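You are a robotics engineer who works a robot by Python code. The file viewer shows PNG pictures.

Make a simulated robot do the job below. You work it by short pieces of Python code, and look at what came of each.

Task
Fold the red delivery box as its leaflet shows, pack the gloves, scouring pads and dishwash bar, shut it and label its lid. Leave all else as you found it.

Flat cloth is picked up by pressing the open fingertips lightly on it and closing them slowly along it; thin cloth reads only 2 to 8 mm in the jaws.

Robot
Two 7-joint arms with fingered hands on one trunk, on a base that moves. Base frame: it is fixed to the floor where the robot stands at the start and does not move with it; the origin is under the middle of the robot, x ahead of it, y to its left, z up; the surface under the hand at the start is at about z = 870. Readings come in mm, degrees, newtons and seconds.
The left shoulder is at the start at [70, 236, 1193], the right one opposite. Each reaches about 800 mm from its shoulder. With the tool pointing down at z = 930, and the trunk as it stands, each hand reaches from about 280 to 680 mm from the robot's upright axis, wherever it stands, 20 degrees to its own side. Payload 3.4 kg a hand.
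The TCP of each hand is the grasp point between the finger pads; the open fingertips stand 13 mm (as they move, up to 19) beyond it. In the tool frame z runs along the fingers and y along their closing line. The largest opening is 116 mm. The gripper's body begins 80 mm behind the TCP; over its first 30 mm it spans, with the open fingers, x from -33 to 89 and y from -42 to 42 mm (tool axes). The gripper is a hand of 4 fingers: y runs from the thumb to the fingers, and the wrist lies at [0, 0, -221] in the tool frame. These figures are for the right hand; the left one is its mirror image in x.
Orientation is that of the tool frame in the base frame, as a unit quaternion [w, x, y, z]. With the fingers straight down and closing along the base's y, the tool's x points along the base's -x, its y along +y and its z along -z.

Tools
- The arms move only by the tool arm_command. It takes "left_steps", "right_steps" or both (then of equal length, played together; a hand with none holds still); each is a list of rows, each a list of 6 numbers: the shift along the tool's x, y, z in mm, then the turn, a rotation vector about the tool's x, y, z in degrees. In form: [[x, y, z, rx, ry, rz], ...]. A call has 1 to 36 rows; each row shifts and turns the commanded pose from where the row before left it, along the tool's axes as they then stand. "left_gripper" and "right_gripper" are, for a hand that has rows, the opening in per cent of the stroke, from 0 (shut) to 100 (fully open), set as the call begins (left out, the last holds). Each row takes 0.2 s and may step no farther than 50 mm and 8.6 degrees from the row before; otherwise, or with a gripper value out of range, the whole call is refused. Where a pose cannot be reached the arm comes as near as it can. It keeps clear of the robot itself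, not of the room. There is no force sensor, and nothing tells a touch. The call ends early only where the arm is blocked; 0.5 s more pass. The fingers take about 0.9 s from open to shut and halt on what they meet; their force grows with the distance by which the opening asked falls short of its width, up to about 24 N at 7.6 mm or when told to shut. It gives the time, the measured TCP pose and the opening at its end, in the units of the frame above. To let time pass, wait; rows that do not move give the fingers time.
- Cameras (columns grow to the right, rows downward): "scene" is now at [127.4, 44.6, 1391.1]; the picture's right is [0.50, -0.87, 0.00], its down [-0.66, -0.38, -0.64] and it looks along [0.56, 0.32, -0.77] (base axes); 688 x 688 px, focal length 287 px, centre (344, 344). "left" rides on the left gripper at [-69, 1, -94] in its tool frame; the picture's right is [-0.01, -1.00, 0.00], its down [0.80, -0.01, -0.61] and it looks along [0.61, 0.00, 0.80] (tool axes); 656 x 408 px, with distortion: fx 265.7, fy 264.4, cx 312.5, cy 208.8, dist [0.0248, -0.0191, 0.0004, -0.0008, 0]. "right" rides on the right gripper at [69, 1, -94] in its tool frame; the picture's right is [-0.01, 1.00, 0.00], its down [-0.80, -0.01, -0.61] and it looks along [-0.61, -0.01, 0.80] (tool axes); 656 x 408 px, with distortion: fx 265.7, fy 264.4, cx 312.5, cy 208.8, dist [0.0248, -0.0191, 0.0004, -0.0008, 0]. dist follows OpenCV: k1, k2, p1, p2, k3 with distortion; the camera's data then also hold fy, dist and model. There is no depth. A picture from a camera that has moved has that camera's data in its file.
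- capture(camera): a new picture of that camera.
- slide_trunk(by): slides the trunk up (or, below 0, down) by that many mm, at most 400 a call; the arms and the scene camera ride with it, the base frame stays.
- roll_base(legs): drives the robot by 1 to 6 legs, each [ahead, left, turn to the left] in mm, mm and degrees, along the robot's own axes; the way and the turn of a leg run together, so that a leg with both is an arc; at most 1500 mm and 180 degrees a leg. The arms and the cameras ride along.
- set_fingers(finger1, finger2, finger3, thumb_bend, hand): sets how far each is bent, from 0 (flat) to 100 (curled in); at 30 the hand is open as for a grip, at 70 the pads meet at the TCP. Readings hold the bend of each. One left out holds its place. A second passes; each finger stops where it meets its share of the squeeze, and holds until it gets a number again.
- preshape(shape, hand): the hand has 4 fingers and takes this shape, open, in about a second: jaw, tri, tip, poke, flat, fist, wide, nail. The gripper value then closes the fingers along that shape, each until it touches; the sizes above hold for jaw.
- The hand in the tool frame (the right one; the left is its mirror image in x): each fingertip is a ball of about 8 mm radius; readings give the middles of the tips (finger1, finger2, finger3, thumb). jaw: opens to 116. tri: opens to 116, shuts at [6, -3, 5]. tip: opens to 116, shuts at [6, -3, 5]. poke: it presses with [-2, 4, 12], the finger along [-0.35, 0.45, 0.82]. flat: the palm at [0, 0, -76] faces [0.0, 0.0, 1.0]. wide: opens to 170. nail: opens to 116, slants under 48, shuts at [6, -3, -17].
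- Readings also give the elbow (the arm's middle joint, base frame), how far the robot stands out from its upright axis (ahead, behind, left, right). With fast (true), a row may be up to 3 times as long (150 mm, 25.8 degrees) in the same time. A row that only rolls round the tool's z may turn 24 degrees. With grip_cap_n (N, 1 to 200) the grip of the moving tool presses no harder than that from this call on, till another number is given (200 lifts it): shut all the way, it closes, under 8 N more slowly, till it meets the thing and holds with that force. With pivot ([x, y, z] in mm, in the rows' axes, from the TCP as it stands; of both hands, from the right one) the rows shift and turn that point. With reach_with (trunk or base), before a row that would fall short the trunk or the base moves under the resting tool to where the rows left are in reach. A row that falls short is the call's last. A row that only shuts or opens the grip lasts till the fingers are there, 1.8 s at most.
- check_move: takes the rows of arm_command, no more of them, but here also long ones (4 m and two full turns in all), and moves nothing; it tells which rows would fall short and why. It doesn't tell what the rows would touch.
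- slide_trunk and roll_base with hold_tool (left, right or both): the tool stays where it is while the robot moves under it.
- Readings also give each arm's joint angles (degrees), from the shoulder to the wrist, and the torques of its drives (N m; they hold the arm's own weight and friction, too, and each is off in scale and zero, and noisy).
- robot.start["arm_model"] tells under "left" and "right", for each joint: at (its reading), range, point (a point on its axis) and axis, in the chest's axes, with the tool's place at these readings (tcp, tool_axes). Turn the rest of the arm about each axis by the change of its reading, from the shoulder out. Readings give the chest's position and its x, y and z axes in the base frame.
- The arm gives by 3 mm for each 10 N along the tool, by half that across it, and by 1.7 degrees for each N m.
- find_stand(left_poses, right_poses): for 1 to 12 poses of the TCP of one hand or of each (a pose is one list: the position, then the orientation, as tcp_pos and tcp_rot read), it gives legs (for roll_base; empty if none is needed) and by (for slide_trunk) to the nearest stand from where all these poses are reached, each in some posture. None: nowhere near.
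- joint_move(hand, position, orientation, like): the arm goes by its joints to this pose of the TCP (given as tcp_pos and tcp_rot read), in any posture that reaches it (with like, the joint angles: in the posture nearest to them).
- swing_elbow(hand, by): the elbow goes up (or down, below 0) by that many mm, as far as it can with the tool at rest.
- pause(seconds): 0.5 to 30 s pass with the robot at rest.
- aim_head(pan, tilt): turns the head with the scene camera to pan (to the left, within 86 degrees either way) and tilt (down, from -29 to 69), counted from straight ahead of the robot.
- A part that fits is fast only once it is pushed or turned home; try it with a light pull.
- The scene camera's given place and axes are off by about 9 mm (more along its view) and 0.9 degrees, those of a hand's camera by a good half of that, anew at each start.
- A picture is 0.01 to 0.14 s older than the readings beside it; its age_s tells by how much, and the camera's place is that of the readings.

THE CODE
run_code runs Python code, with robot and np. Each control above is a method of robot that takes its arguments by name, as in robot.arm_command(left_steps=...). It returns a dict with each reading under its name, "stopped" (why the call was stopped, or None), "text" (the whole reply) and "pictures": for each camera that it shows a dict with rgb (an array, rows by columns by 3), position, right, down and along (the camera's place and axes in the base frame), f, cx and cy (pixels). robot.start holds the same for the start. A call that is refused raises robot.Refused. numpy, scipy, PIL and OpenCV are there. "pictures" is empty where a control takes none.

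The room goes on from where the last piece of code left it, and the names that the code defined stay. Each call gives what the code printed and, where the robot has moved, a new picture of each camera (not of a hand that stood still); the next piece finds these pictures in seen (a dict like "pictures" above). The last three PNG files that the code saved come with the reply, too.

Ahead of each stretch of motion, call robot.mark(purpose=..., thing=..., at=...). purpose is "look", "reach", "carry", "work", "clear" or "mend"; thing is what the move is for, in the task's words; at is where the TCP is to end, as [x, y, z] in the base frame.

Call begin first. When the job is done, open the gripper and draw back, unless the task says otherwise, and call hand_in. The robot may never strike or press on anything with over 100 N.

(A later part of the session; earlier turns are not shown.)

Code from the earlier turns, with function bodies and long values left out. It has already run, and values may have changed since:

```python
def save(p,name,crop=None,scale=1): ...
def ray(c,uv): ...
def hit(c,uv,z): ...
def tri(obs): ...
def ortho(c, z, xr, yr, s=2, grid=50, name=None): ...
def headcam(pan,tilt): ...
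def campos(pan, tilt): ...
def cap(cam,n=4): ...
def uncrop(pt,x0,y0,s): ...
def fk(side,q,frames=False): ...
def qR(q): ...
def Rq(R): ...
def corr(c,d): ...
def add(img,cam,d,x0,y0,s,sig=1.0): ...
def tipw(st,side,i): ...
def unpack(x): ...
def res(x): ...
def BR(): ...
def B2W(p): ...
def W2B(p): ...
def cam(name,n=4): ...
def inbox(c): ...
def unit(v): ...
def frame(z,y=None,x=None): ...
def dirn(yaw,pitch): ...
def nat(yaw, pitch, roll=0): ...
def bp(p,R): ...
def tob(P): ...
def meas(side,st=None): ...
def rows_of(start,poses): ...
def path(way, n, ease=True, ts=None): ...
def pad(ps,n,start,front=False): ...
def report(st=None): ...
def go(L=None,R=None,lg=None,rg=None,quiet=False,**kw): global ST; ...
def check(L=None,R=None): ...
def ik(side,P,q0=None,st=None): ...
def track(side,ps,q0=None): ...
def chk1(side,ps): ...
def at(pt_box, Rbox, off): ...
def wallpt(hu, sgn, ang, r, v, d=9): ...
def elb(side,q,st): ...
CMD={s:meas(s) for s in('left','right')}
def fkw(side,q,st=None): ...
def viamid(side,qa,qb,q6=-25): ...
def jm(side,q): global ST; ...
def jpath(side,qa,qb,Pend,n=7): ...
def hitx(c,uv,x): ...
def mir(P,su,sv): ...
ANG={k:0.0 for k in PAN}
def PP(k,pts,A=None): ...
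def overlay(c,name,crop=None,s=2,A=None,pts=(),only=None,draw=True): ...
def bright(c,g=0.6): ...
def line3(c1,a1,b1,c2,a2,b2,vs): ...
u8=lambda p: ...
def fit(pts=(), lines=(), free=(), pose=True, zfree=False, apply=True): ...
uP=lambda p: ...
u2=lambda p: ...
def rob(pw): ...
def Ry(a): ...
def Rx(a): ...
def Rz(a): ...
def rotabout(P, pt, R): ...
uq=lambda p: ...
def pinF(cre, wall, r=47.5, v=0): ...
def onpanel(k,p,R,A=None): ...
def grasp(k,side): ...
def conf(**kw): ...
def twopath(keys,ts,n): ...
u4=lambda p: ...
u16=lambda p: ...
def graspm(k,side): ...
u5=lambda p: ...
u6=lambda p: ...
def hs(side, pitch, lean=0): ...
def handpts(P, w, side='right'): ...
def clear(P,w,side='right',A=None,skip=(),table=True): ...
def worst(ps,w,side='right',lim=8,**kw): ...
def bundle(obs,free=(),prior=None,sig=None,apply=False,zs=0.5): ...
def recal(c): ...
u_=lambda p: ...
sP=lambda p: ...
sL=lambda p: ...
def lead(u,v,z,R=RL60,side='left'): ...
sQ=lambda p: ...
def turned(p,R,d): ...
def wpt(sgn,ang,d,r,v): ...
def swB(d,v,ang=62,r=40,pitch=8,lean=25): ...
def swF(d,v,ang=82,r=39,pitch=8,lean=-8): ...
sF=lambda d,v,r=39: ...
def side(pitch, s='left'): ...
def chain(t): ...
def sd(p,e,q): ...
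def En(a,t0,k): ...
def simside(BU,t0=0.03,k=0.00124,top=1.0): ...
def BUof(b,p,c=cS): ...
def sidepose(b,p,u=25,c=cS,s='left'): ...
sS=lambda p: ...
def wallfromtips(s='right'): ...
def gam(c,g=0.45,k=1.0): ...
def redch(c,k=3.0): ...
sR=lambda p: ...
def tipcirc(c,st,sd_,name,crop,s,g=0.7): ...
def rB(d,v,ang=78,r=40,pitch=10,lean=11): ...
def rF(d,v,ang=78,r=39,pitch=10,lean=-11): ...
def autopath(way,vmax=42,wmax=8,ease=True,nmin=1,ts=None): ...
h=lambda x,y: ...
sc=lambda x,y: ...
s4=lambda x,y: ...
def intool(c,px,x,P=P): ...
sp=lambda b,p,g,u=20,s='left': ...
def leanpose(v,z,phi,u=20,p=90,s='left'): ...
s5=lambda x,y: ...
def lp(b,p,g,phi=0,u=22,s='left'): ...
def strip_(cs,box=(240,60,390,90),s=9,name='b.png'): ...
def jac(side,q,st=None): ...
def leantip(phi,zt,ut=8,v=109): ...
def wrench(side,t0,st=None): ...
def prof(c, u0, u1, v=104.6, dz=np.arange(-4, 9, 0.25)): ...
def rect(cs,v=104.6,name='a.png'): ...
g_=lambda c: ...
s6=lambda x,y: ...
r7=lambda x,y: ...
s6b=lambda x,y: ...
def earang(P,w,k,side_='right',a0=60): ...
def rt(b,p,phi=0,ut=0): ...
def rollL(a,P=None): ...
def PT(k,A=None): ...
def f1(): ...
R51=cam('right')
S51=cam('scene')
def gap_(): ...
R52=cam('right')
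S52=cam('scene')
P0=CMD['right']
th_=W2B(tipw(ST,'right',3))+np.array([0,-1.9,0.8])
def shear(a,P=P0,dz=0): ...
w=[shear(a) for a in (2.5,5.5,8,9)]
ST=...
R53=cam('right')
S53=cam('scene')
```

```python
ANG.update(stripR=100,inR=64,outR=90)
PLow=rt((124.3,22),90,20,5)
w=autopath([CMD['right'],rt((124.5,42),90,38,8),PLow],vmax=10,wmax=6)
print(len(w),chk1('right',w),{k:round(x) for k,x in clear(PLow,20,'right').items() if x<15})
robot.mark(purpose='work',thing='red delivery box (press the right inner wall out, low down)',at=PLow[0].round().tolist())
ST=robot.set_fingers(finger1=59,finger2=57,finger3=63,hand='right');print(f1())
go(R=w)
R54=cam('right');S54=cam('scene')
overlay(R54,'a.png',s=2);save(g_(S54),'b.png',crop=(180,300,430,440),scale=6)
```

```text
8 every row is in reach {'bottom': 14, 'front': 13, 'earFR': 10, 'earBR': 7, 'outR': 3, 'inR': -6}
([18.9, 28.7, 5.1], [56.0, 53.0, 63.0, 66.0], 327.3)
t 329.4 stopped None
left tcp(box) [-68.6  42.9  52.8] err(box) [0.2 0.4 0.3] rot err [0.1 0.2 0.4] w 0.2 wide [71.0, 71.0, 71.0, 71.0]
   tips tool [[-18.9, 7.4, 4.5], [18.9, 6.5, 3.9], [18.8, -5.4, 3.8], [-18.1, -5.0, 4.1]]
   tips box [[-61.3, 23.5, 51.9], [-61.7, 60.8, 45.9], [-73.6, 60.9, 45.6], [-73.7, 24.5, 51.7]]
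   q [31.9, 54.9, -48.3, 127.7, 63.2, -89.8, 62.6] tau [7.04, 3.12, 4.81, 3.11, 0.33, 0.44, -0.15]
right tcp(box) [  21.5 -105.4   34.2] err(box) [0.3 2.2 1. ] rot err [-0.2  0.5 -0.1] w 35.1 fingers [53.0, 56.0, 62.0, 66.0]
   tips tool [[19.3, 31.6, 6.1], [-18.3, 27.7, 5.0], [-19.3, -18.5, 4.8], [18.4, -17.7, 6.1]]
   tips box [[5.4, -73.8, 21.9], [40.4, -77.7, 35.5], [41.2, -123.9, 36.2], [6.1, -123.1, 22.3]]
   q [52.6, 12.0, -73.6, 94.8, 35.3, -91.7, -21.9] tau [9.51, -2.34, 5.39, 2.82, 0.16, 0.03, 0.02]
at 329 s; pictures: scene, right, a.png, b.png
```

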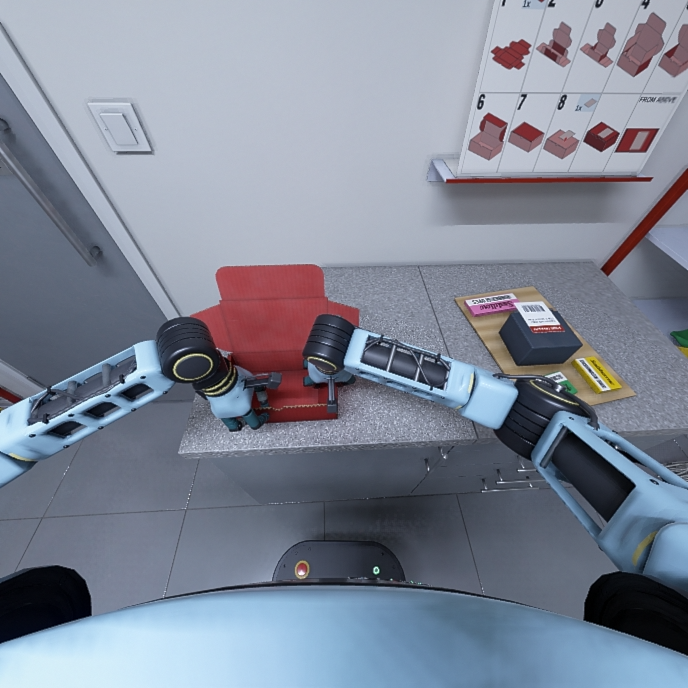

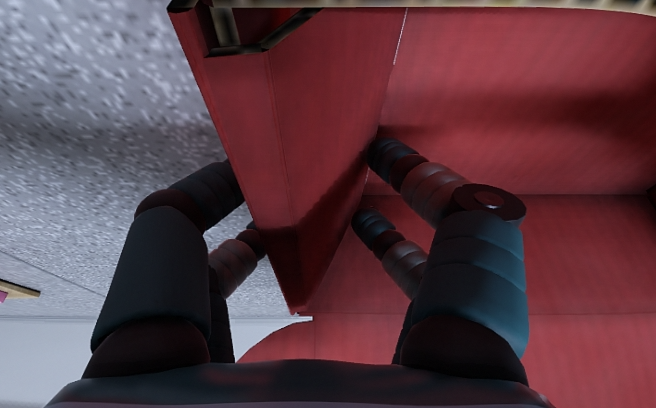

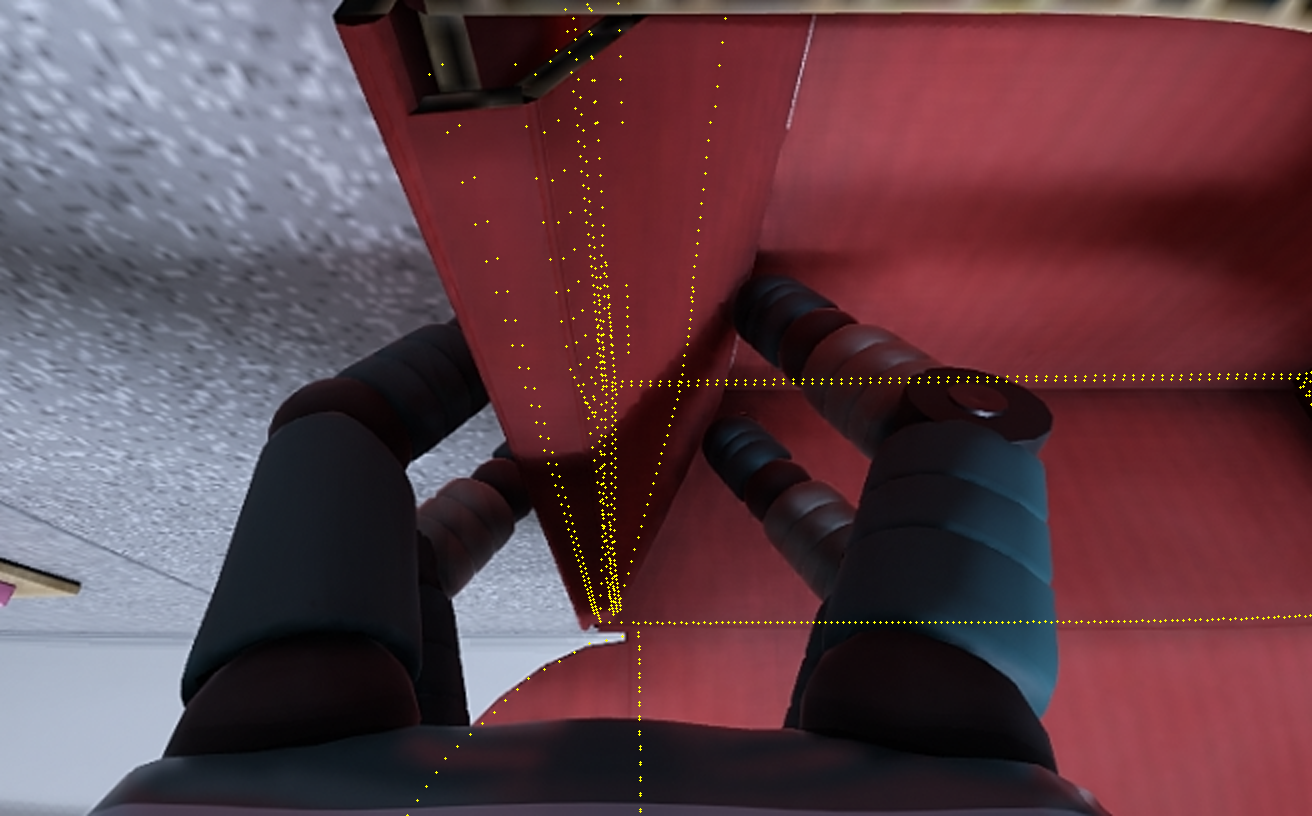

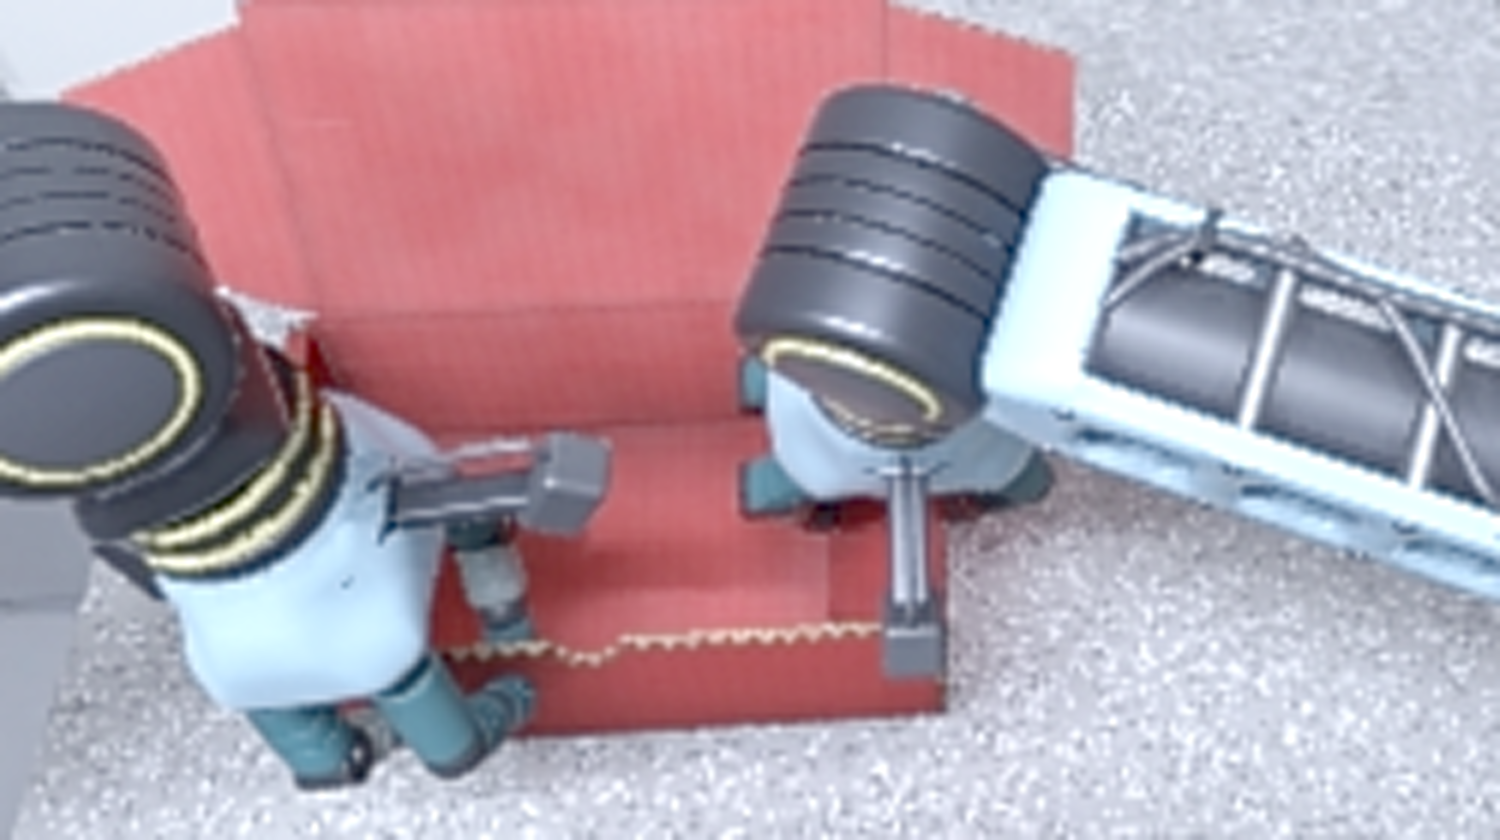

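```python
def f12(): return [round(ST['right_fingertips'][i][1],1) for i in range(4)],ST['right_bend'],ST['right_width'],ST['clock']
for i in range(6):
    y0=ST['right_width']
    ST=robot.set_fingers(finger1=76,finger2=76,hand='right');print(f12())
    if ST['right_width']<7.5 or y0-ST['right_width']<0.6: break
report()
R55=cam('right');S55=cam('scene')
save(g_(R55),'a.png',scale=2);save(g_(S55),'b.png',crop=(180,300,430,440),scale=6)
```

```text
([20.5, 14.3, -20.1, -19.2], [61.0, 67.0, 61.0, 66.0], 24.6, 330.8)
([19.3, 14.3, -18.8, -19.2], [62.0, 67.0, 62.0, 66.0], 23.2, 331.8)
([17.8, 12.0, -19.8, -19.3], [63.0, 68.0, 61.0, 66.0], 22.8, 332.7)
t 332.7 stopped None
left tcp(box) [-68.3  42.   51.9] err(box) [ 0.6 -0.6 -0.6] rot err [-0.2  0.1  0.2] w 0.2 wide [71.0, 70.0, 71.0, 71.0]
   tips tool [[-18.9, 7.4, 4.5], [18.9, 6.5, 3.9], [18.8, -5.4, 3.8], [-18.1, -5.0, 4.1]]
   tips box [[-61.0, 22.5, 51.1], [-61.3, 59.8, 44.9], [-73.2, 59.9, 44.7], [-73.4, 23.5, 50.9]]
   q [32.0, 54.8, -48.4, 127.6, 63.1, -89.8, 62.5] tau [6.13, 4.63, 4.58, 2.66, 0.23, -0.45, -0.09]
right tcp(box) [  20.6 -104.6   33.7] err(box) [-0.5  3.   0.5] rot err [-0.1  0.5 -0.1] w 22.8 fingers [63.0, 68.0, 61.0, 66.0]
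   tips tool [[18.8, 17.8, 5.5], [-18.4, 12.0, 2.8], [-18.3, -19.8, 4.4], [18.2, -19.3, 7.9]]
   tips box [[4.8, -86.8, 22.2], [38.9, -92.7, 37.2], [39.3, -124.5, 35.7], [6.1, -123.9, 20.2]]
   q [52.6, 11.9, -73.6, 94.7, 35.2, -91.7, -21.7] tau [11.09, 0.64, 5.84, 2.36, -0.69, -0.52, 0.04]
at 333 s; pictures: scene, right, a.png, b.png
```

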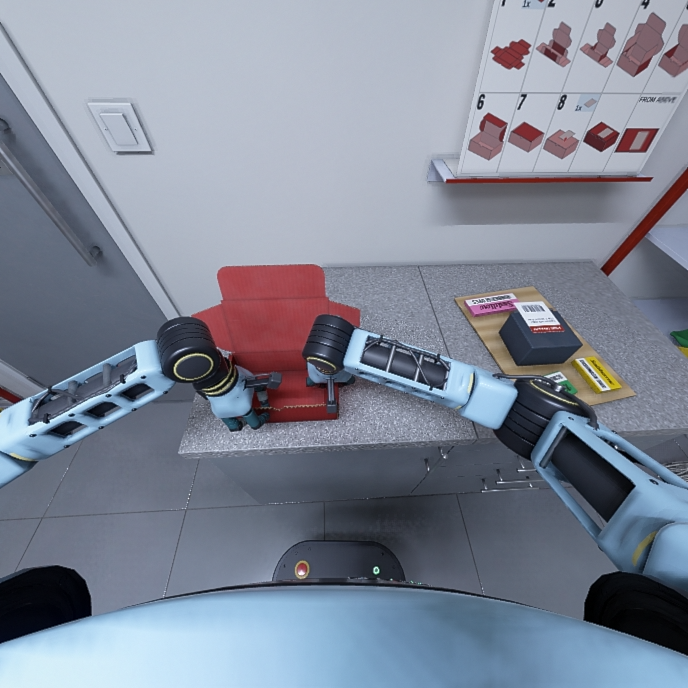

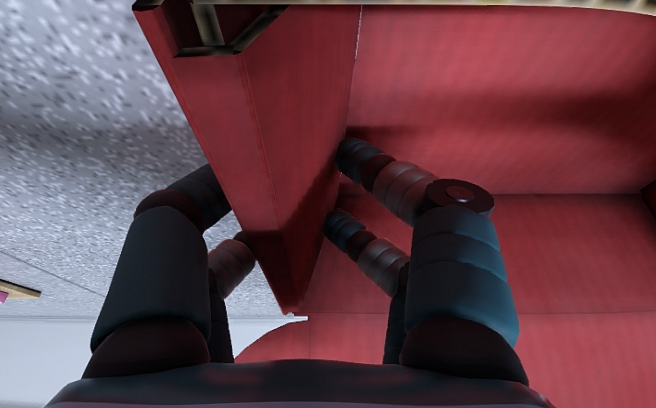

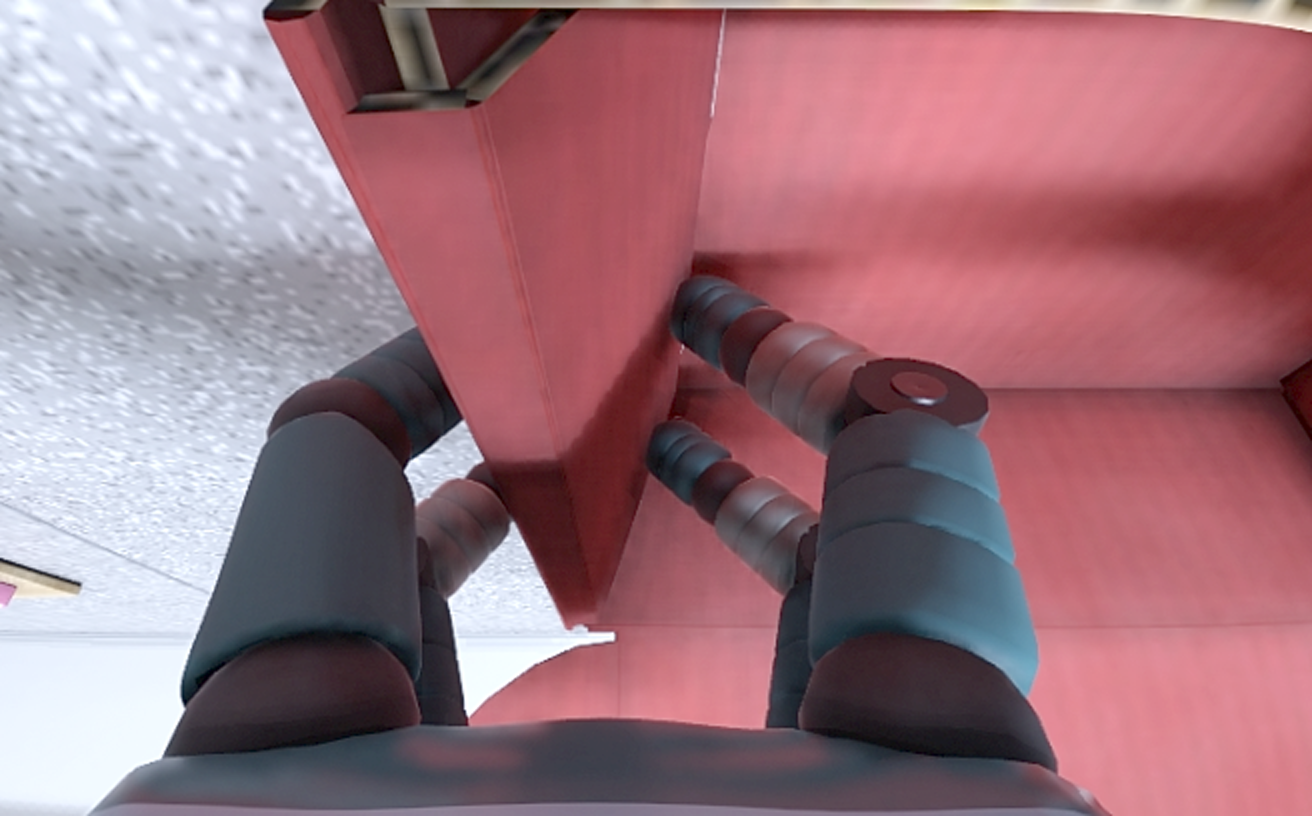

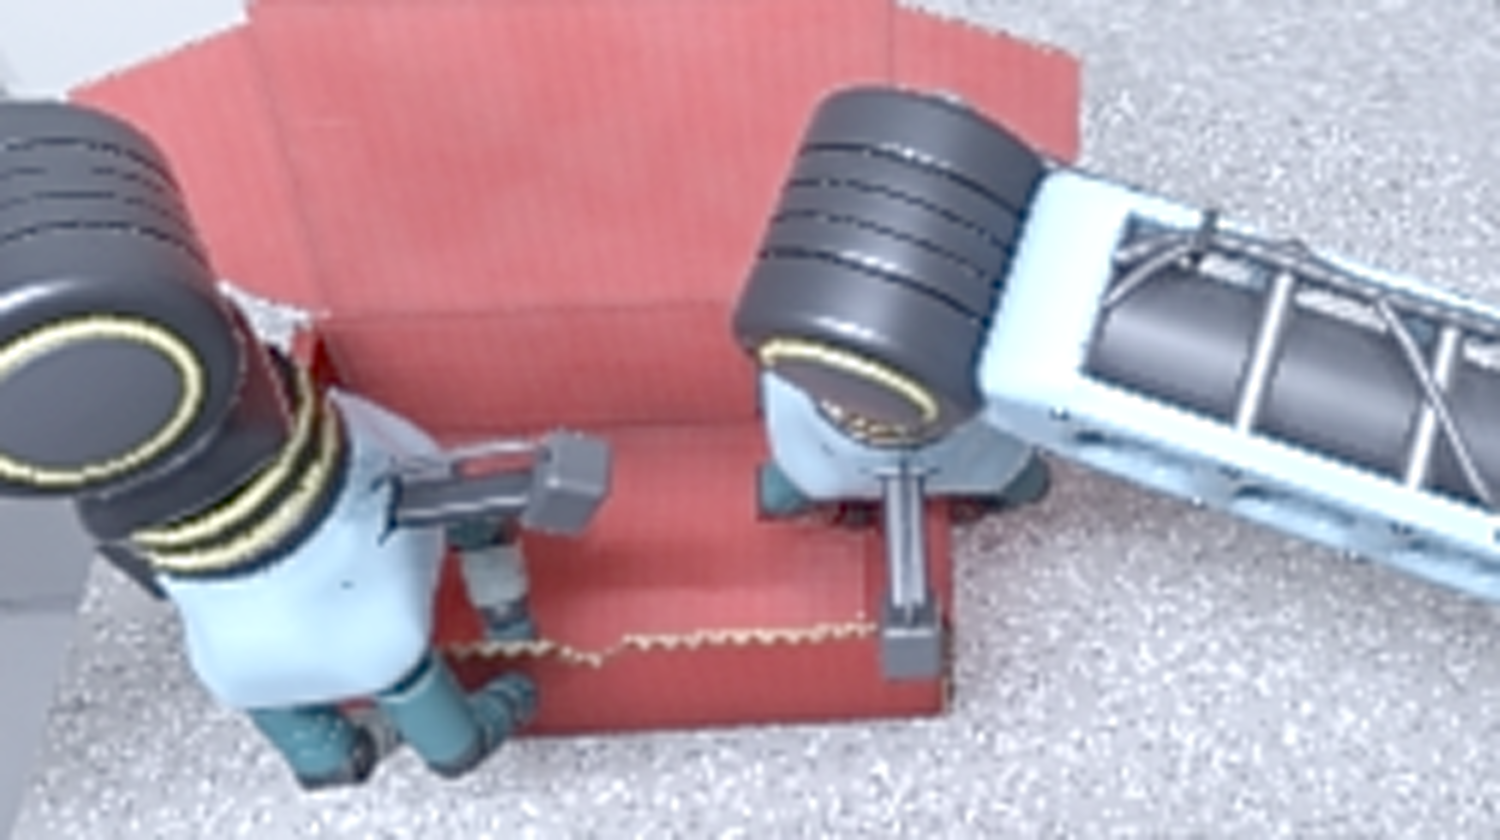

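```python
save(g_(R55),'a.png',crop=(120,0,400,130),scale=5)
print(ST['text'][900:2200])
pts=[(R55,'outR',(-65.3,-187,-2),h(265,14)),(R55,'stripR',(-61.3,-187,-2),h(347,112)),(R55,'stripR',(-61.3,-193.5,-2),h(470,108)),(R55,'outR',(65.3,-187,-2),h(565,628)),
(R55,'inR',(-23,-268,-2),h(713,116)),(R55,'lid',(139.5,-102.5),h(615,636)),(R55,'bottom',(63.7,106.7),h(1281,386)),
(S55,'lid',(262,102.5),s6b(245,10)),(S55,'wingR',(232,-166),s6b(1080,62)),(S55,'outR',(-65.3,-113.2,-2),s6b(945,712)),(S55,'front',(-126,0),s6b(594,660))]
lines=[(R55,'bottom',(63.7,-110),(63.7,110),h(800,388)),(R55,'front',(-137.2,-110),(-137.2,110),h(700,9)),(R55,'inR',(-61,-193.5,-2),(-58,-264.4,-2),h(578,10)),(R55,'inR',(61,-193.5,-2),(58,-264.4,-2),h(638,500))]
fit(pts,lines,free=('rollL','outR','stripR','inR','back','lid','front'),apply=True)
overlay(R55,'b.png',s=2)
for k,p in (('outR',(0,-187,-1)),('stripR',(0,-193.5,-1)),('inR',(0,-268,-1)),('earFR',(-135,-110)),('earBR',(135,-110)),('earFR',(-133,-144)),('earBR',(133,-144))): print(k,PP(k,p).round(1))
report()
```

```text
y, heading: [102.5, 449.9, -13.4]
stands out: [504.0, 263.0, 521.0, 326.0]
chest position: [104.9, 451.2, 1243.4]
chest axes: [[0.9717, -0.2362, -0.0024], [0.2362, 0.9717, -0.0009], [0.0025, 0.0003, 1.0]]
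head pan, tilt: [0.1, 52.1]
shift(box) [ 1.2 -3.2  0. ] turn -0.84 {'rollL': np.float64(0.2), 'outR': np.float64(87.7), 'stripR': np.float64(100.7), 'inR': np.float64(63.6), 'back': np.float64(90.5), 'lid': np.float64(-16.5), 'front': np.float64(88.1)}
 res [ 6.9 -0.5 -4.6  1.2 -0.5 -2.3  1.5  0.2 -0.5  1.2  5.7 -0.2 -4.7 -0.3 -0.4 -0.2  0.5 -0.2  1.5 -0.7  0.7 -2.5 -0.4  0.  -0.6 -1.1]
{'o': array([563. , 468.9, 870.2]), 'th': np.float64(-9.82156271349423)}
outR [   0.  -115.8   73.7]
stripR [   0.  -109.4   72.7]
inR [  0.  -86.7   1.8]
earFR [ -66.1 -108.7   71.2]
earBR [  63.1 -108.7   71.2]
earFR [ -32.  -108.7   70.3]
earBR [  29.1 -108.7   68.9]
t 332.7 stopped None
left tcp(box) [-70.1  44.1  51.9] err(box) [ 0.6 -0.5 -0.6] rot err [-0.2  0.1  0.2] w 0.2 wide [71.0, 70.0, 71.0, 71.0]
   tips tool [[-18.9, 7.4, 4.5], [18.9, 6.5, 3.9], [18.8, -5.4, 3.8], [-18.1, -5.0, 4.1]]
   tips box [[-62.6, 24.8, 51.1], [-63.5, 62.1, 44.9], [-75.4, 62.0, 44.7], [-75.0, 25.6, 50.9]]
   q [32.0, 54.8, -48.4, 127.6, 63.1, -89.8, 62.5] tau [6.13, 4.63, 4.58, 2.66, 0.23, -0.45, -0.09]
right tcp(box) [  20.9 -101.2   33.7] err(box) [-0.6  3.   0.5] rot err [-0.1  0.5 -0.1] w 22.8 fingers [63.0, 68.0, 61.0, 66.0]
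   tips tool [[18.8, 17.8, 5.5], [-18.4, 12.0, 2.8], [-18.3, -19.8, 4.4], [18.2, -19.3, 7.9]]
   tips box [[4.8, -83.6, 22.2], [39.0, -88.9, 37.2], [39.8, -120.7, 35.7], [6.6, -120.7, 20.2]]
   q [52.6, 11.9, -73.6, 94.7, 35.2, -91.7, -21.7] tau [11.09, 0.64, 5.84, 2.36, -0.69, -0.52, 0.04]
at 333 s; pictures: a.png, b.png
```

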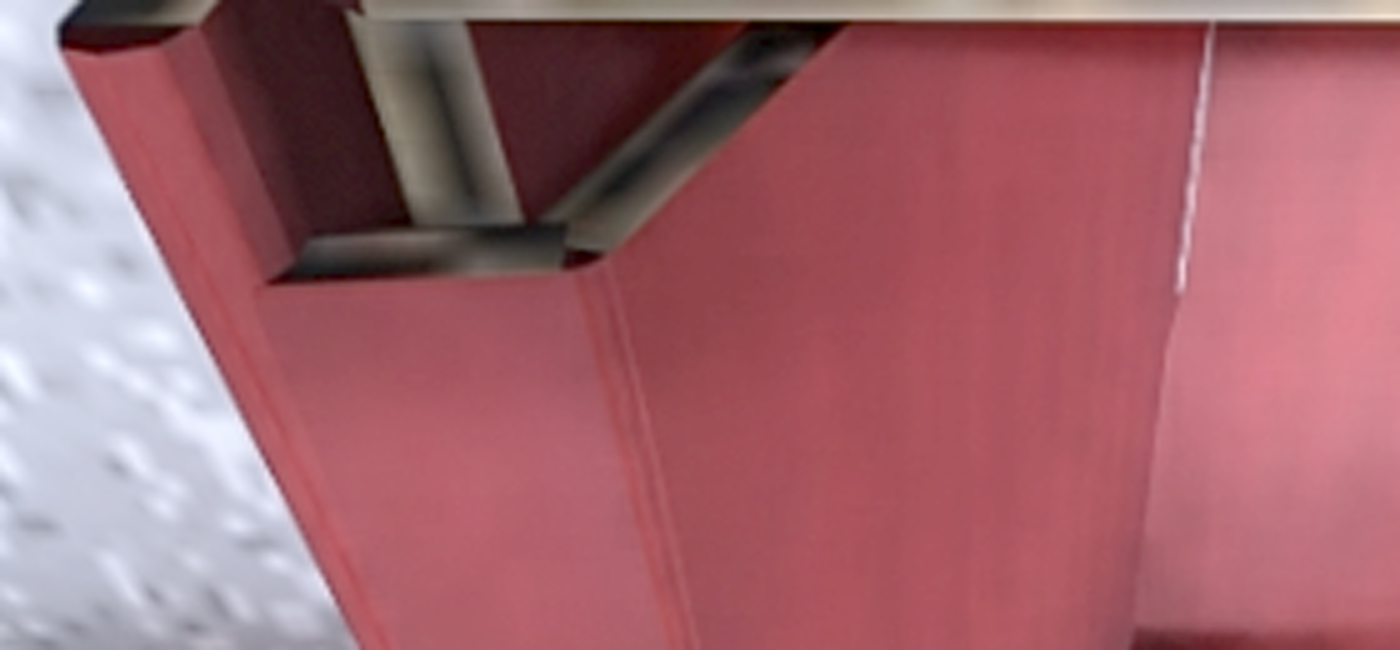

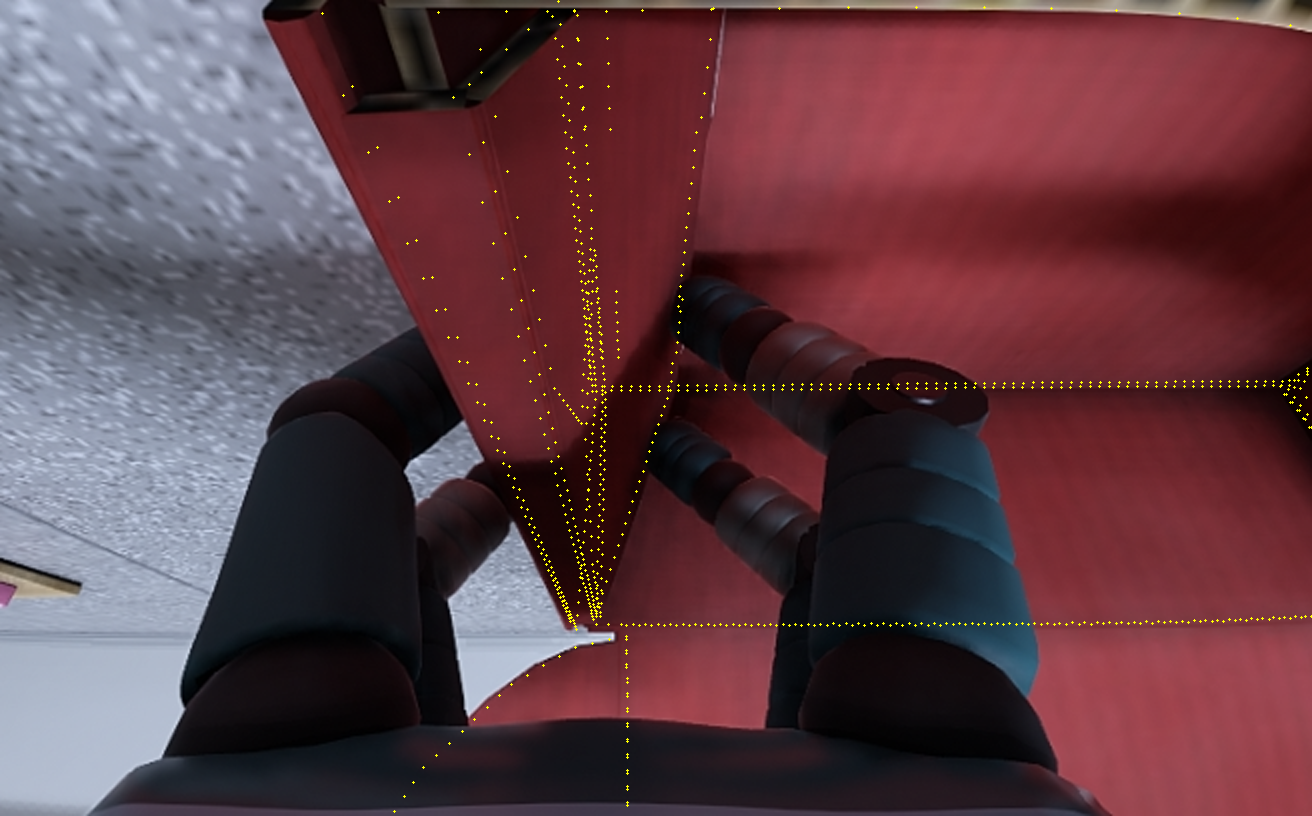

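```python
def mp(v,z,tilt,phi,u=22): return at([u,-v,z],Rx(tilt)@Ry(-phi)@side(90,'right'),[0,0,5])
def hh(PR,wr_,PL=None,wl_=0):
    a,ra=handpts(PR,wr_,'right');b,rb=handpts(PL or CMD['left'],wl_,'left')
    return round(float((np.linalg.norm(a[:,None]-b[None],axis=2)-ra[:,None]-rb[None]).min()))
for tilt,phi in [(-15,10),(-20,10),(-25,5),(-20,20),(0,10),(18,10)]:
    P=mp(104 if tilt<0 else 110,34,tilt,phi)
    print(tilt,phi,'hands',hh(P,24),{k:round(x) for k,x in clear(P,24 if tilt<0 else 8,'right').items() if x<12},chk1('right',[P])[:60],track('right',[P]).round(0))
```

```text
-15 10 hands 29 {'earFR': 8, 'earBR': 4, 'outR': -1, 'stripR': 3, 'inR': -1} every row is in reach [[ 76.  -1. -96.  74.  63. -92. -18.   0.]]
-20 10 hands 13 {'earFR': 7, 'earBR': 3, 'outR': -2, 'stripR': 0, 'inR': -2} every row is in reach [[ 76.  -5. -98.  69.  64. -95. -18.   0.]]
-25 5 hands 10 {'earFR': 6, 'earBR': 2, 'outR': -4, 'stripR': -3, 'inR': -2} every row is in reach [[ 76. -12. -98.  57.  67. -99. -24.   0.]]
-20 20 hands 1 {'earFR': 8, 'earBR': 2, 'outR': -3, 'stripR': -1, 'inR': -4} every row is in reach [[  75.   -2. -100.   80.   54.  -95.  -12.    0.]]
0 10 hands 59 {'earFR': 5, 'earBR': 3, 'outR': -2, 'inR': -8} every row is in reach [[ 68.  13. -85.  87.  59. -85. -19.   0.]]
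18 10 hands 90 {'earFR': 4, 'earBR': 1, 'outR': -3, 'stripR': 8, 'inR': -8} every row is in reach [[ 54.  23. -71.  96.  58. -76. -27.   0.]]
at 333 s; pictures: scene
```

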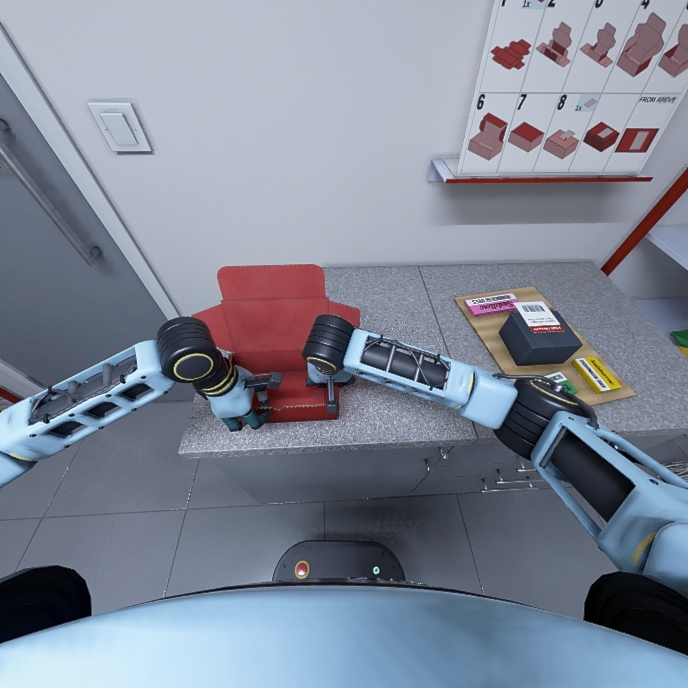

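```python
Ps=mp(104,33,-15,10)
robot.mark(purpose='work',thing='red delivery box (press the right inner wall out against the ears)',at=mp(109,33,5,10)[0].round().tolist())
go(R=[CMD['right']]+autopath([CMD['right'],Ps],wmax=6),rg=17,quiet=True);print(f12())
w=[Ps]+[mp(104+5*s,33,-15+20*s,10) for s in np.linspace(0,1,9)[1:]]
go(R=w,rg=0,grip_cap_n=200)
R56=cam('right');S56=cam('scene')
save(g_(R56),'a.png',scale=2);save(g_(S56),'b.png',crop=(180,300,430,440),scale=6)
```

```text
([24.0, 22.5, -22.5, -23.6], [59.0, 60.0, 60.0, 60.0], 29.4, 335.4)
t 338.0 stopped None
left tcp(box) [-69.8  45.6  52.2] err(box) [ 1.   0.9 -0.3] rot err [0.4 0.2 0.5] w 0.2 wide [71.0, 70.0, 71.0, 71.0]
   tips tool [[-19.0, 7.1, 4.2], [18.9, 6.5, 3.9], [18.8, -5.4, 3.8], [-18.4, -5.5, 3.7]]
   tips box [[-62.5, 26.3, 51.5], [-63.2, 63.7, 45.4], [-75.1, 63.5, 45.1], [-75.1, 26.8, 51.5]]
   q [32.0, 54.8, -48.4, 127.7, 62.9, -90.3, 63.0] tau [7.49, 1.49, 4.67, 2.93, 0.35, 0.84, -0.02]
right tcp(box) [  22.3 -109.    37.3] err(box) [ 1.2  0.4 -0.6] rot err [-0.4  0.2  0.6] w 15.8 wide [70.0, 70.0, 70.0, 66.0]
   tips tool [[18.8, 8.2, 1.8], [-18.8, 9.0, 2.7], [-19.0, -11.0, 1.5], [18.1, -10.2, 1.9]]
   tips box [[4.0, -100.6, 33.0], [41.2, -99.9, 38.5], [41.4, -119.9, 38.2], [4.9, -119.0, 31.6]]
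   q [51.7, 12.1, -66.3, 90.3, 45.2, -92.8, -28.6] tau [10.89, -3.43, 5.72, 3.67, 0.31, 0.7, 0.32]
at 338 s; pictures: scene, right, a.png, b.png
```

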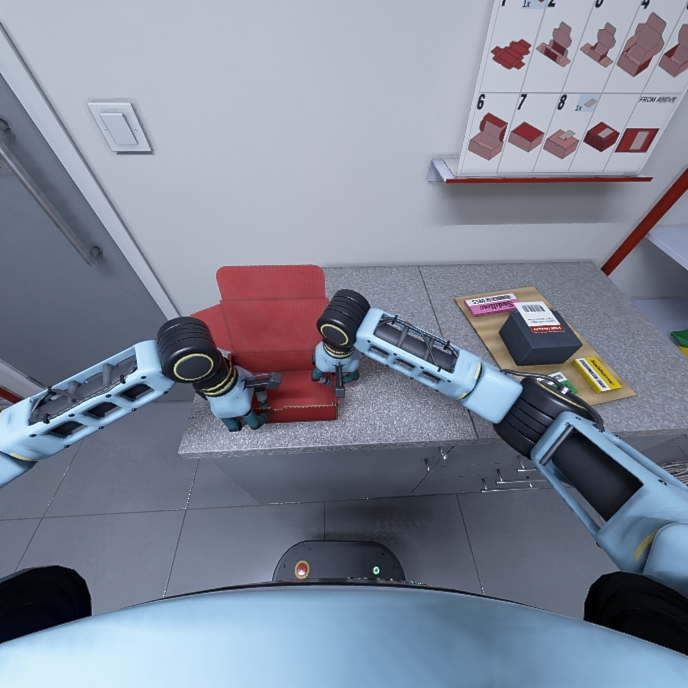

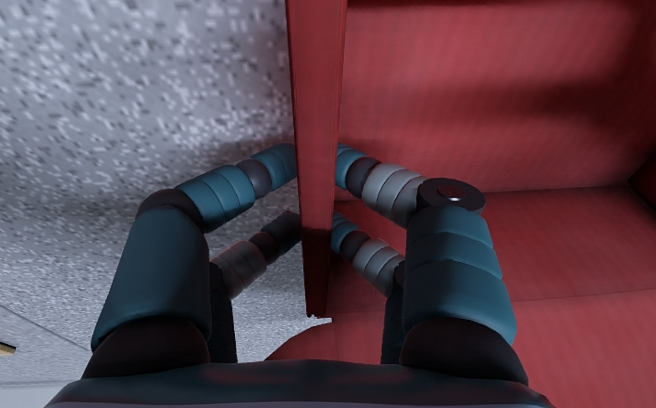

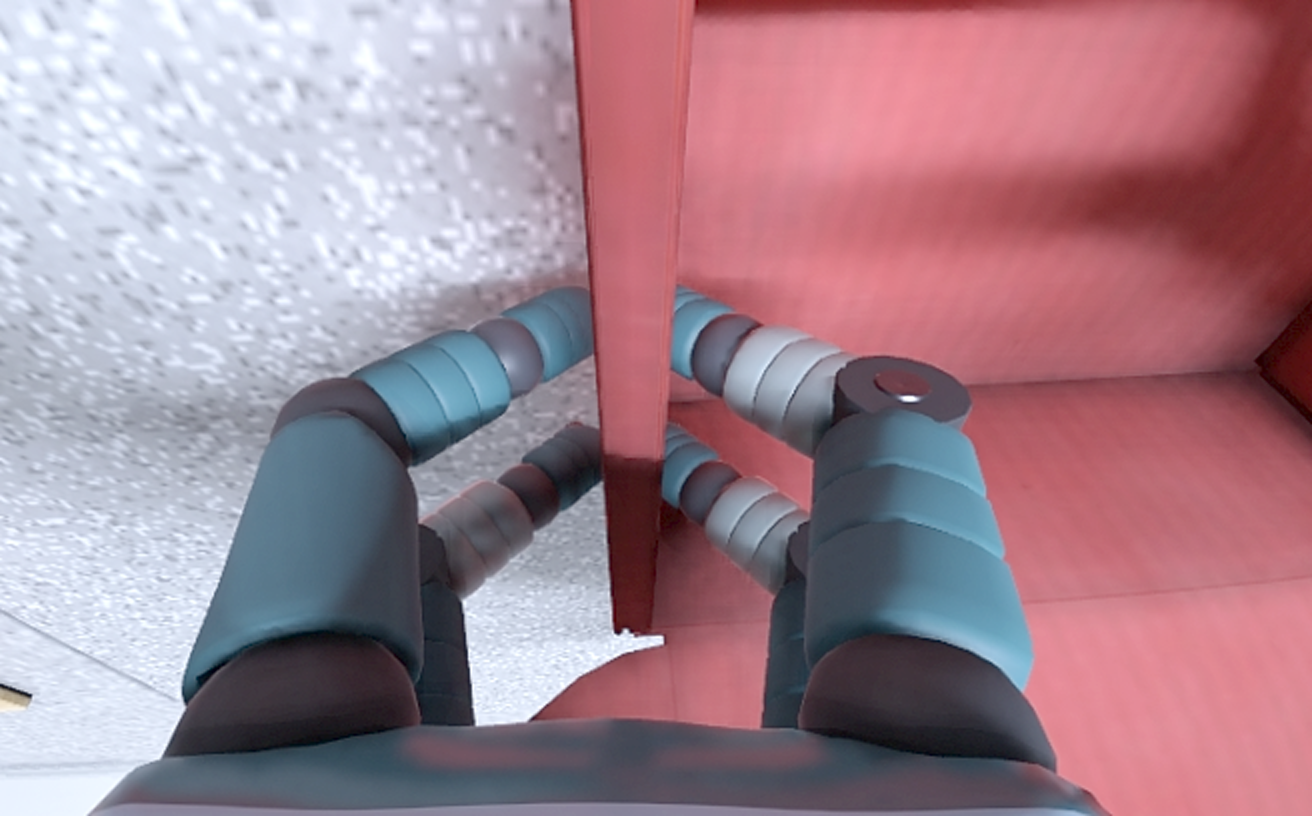

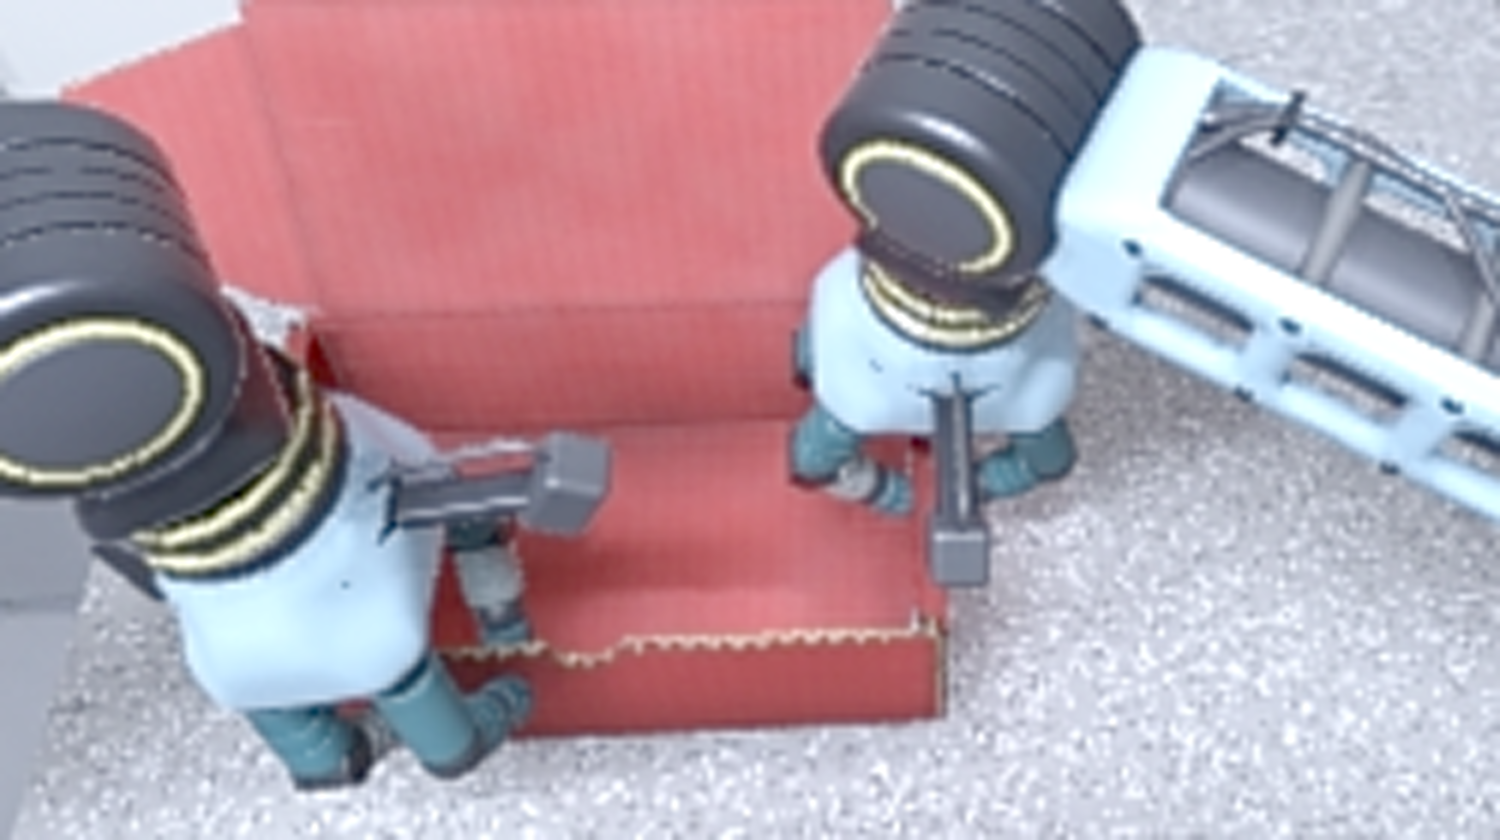

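```python
w=[CMD['right']]+[mp(109+0.5*s,33,5-17*s,10) for s in np.linspace(0,1,7)[1:]]
robot.mark(purpose='work',thing='red delivery box (let the right tabs drop into their slots)',at=w[-1][0].round().tolist())
go(R=w,rg=3.5)
R57=cam('right');S57=cam('scene')
save(g_(R57),'a.png',scale=2);save(g_(S57),'b.png',crop=(180,300,430,440),scale=6);save(g_(R57),'c.png',crop=(200,0,440,130),scale=6)
```

```text
t 339.9 stopped None
left tcp(box) [-71.   44.9  51.1] err(box) [-0.2  0.2 -1.4] rot err [0.4 0.4 0.7] w 0.2 wide [71.0, 70.0, 71.0, 71.0]
   tips tool [[-19.0, 7.1, 4.2], [18.9, 6.5, 3.9], [18.8, -5.4, 3.8], [-18.3, -6.1, 4.7]]
   tips box [[-63.6, 25.6, 50.3], [-64.5, 63.0, 44.3], [-76.4, 62.8, 44.1], [-76.8, 26.0, 49.4]]
   q [32.0, 54.7, -48.5, 127.7, 62.9, -90.2, 63.0] tau [7.85, 1.77, 5.43, 3.1, 0.05, 0.9, -0.04]
right tcp(box) [  21.3 -108.    37.1] err(box) [ 0.1  0.5 -0.7] rot err [ 0.2  0.1 -0. ] w 15.7 wide [71.0, 71.0, 68.0, 66.0]
   tips tool [[19.7, 9.1, 1.3], [-18.6, 7.1, 1.7], [-18.7, -12.0, 2.1], [18.2, -10.6, 1.5]]
   tips box [[2.1, -100.0, 30.7], [39.9, -100.7, 37.2], [40.0, -119.5, 40.7], [3.6, -119.3, 34.7]]
   q [57.4, 1.8, -73.6, 79.3, 40.8, -103.2, -26.9] tau [11.66, -4.16, 5.01, 3.7, 0.23, -0.04, 0.07]
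at 340 s; pictures: scene, right, a.png, b.png, c.png
```

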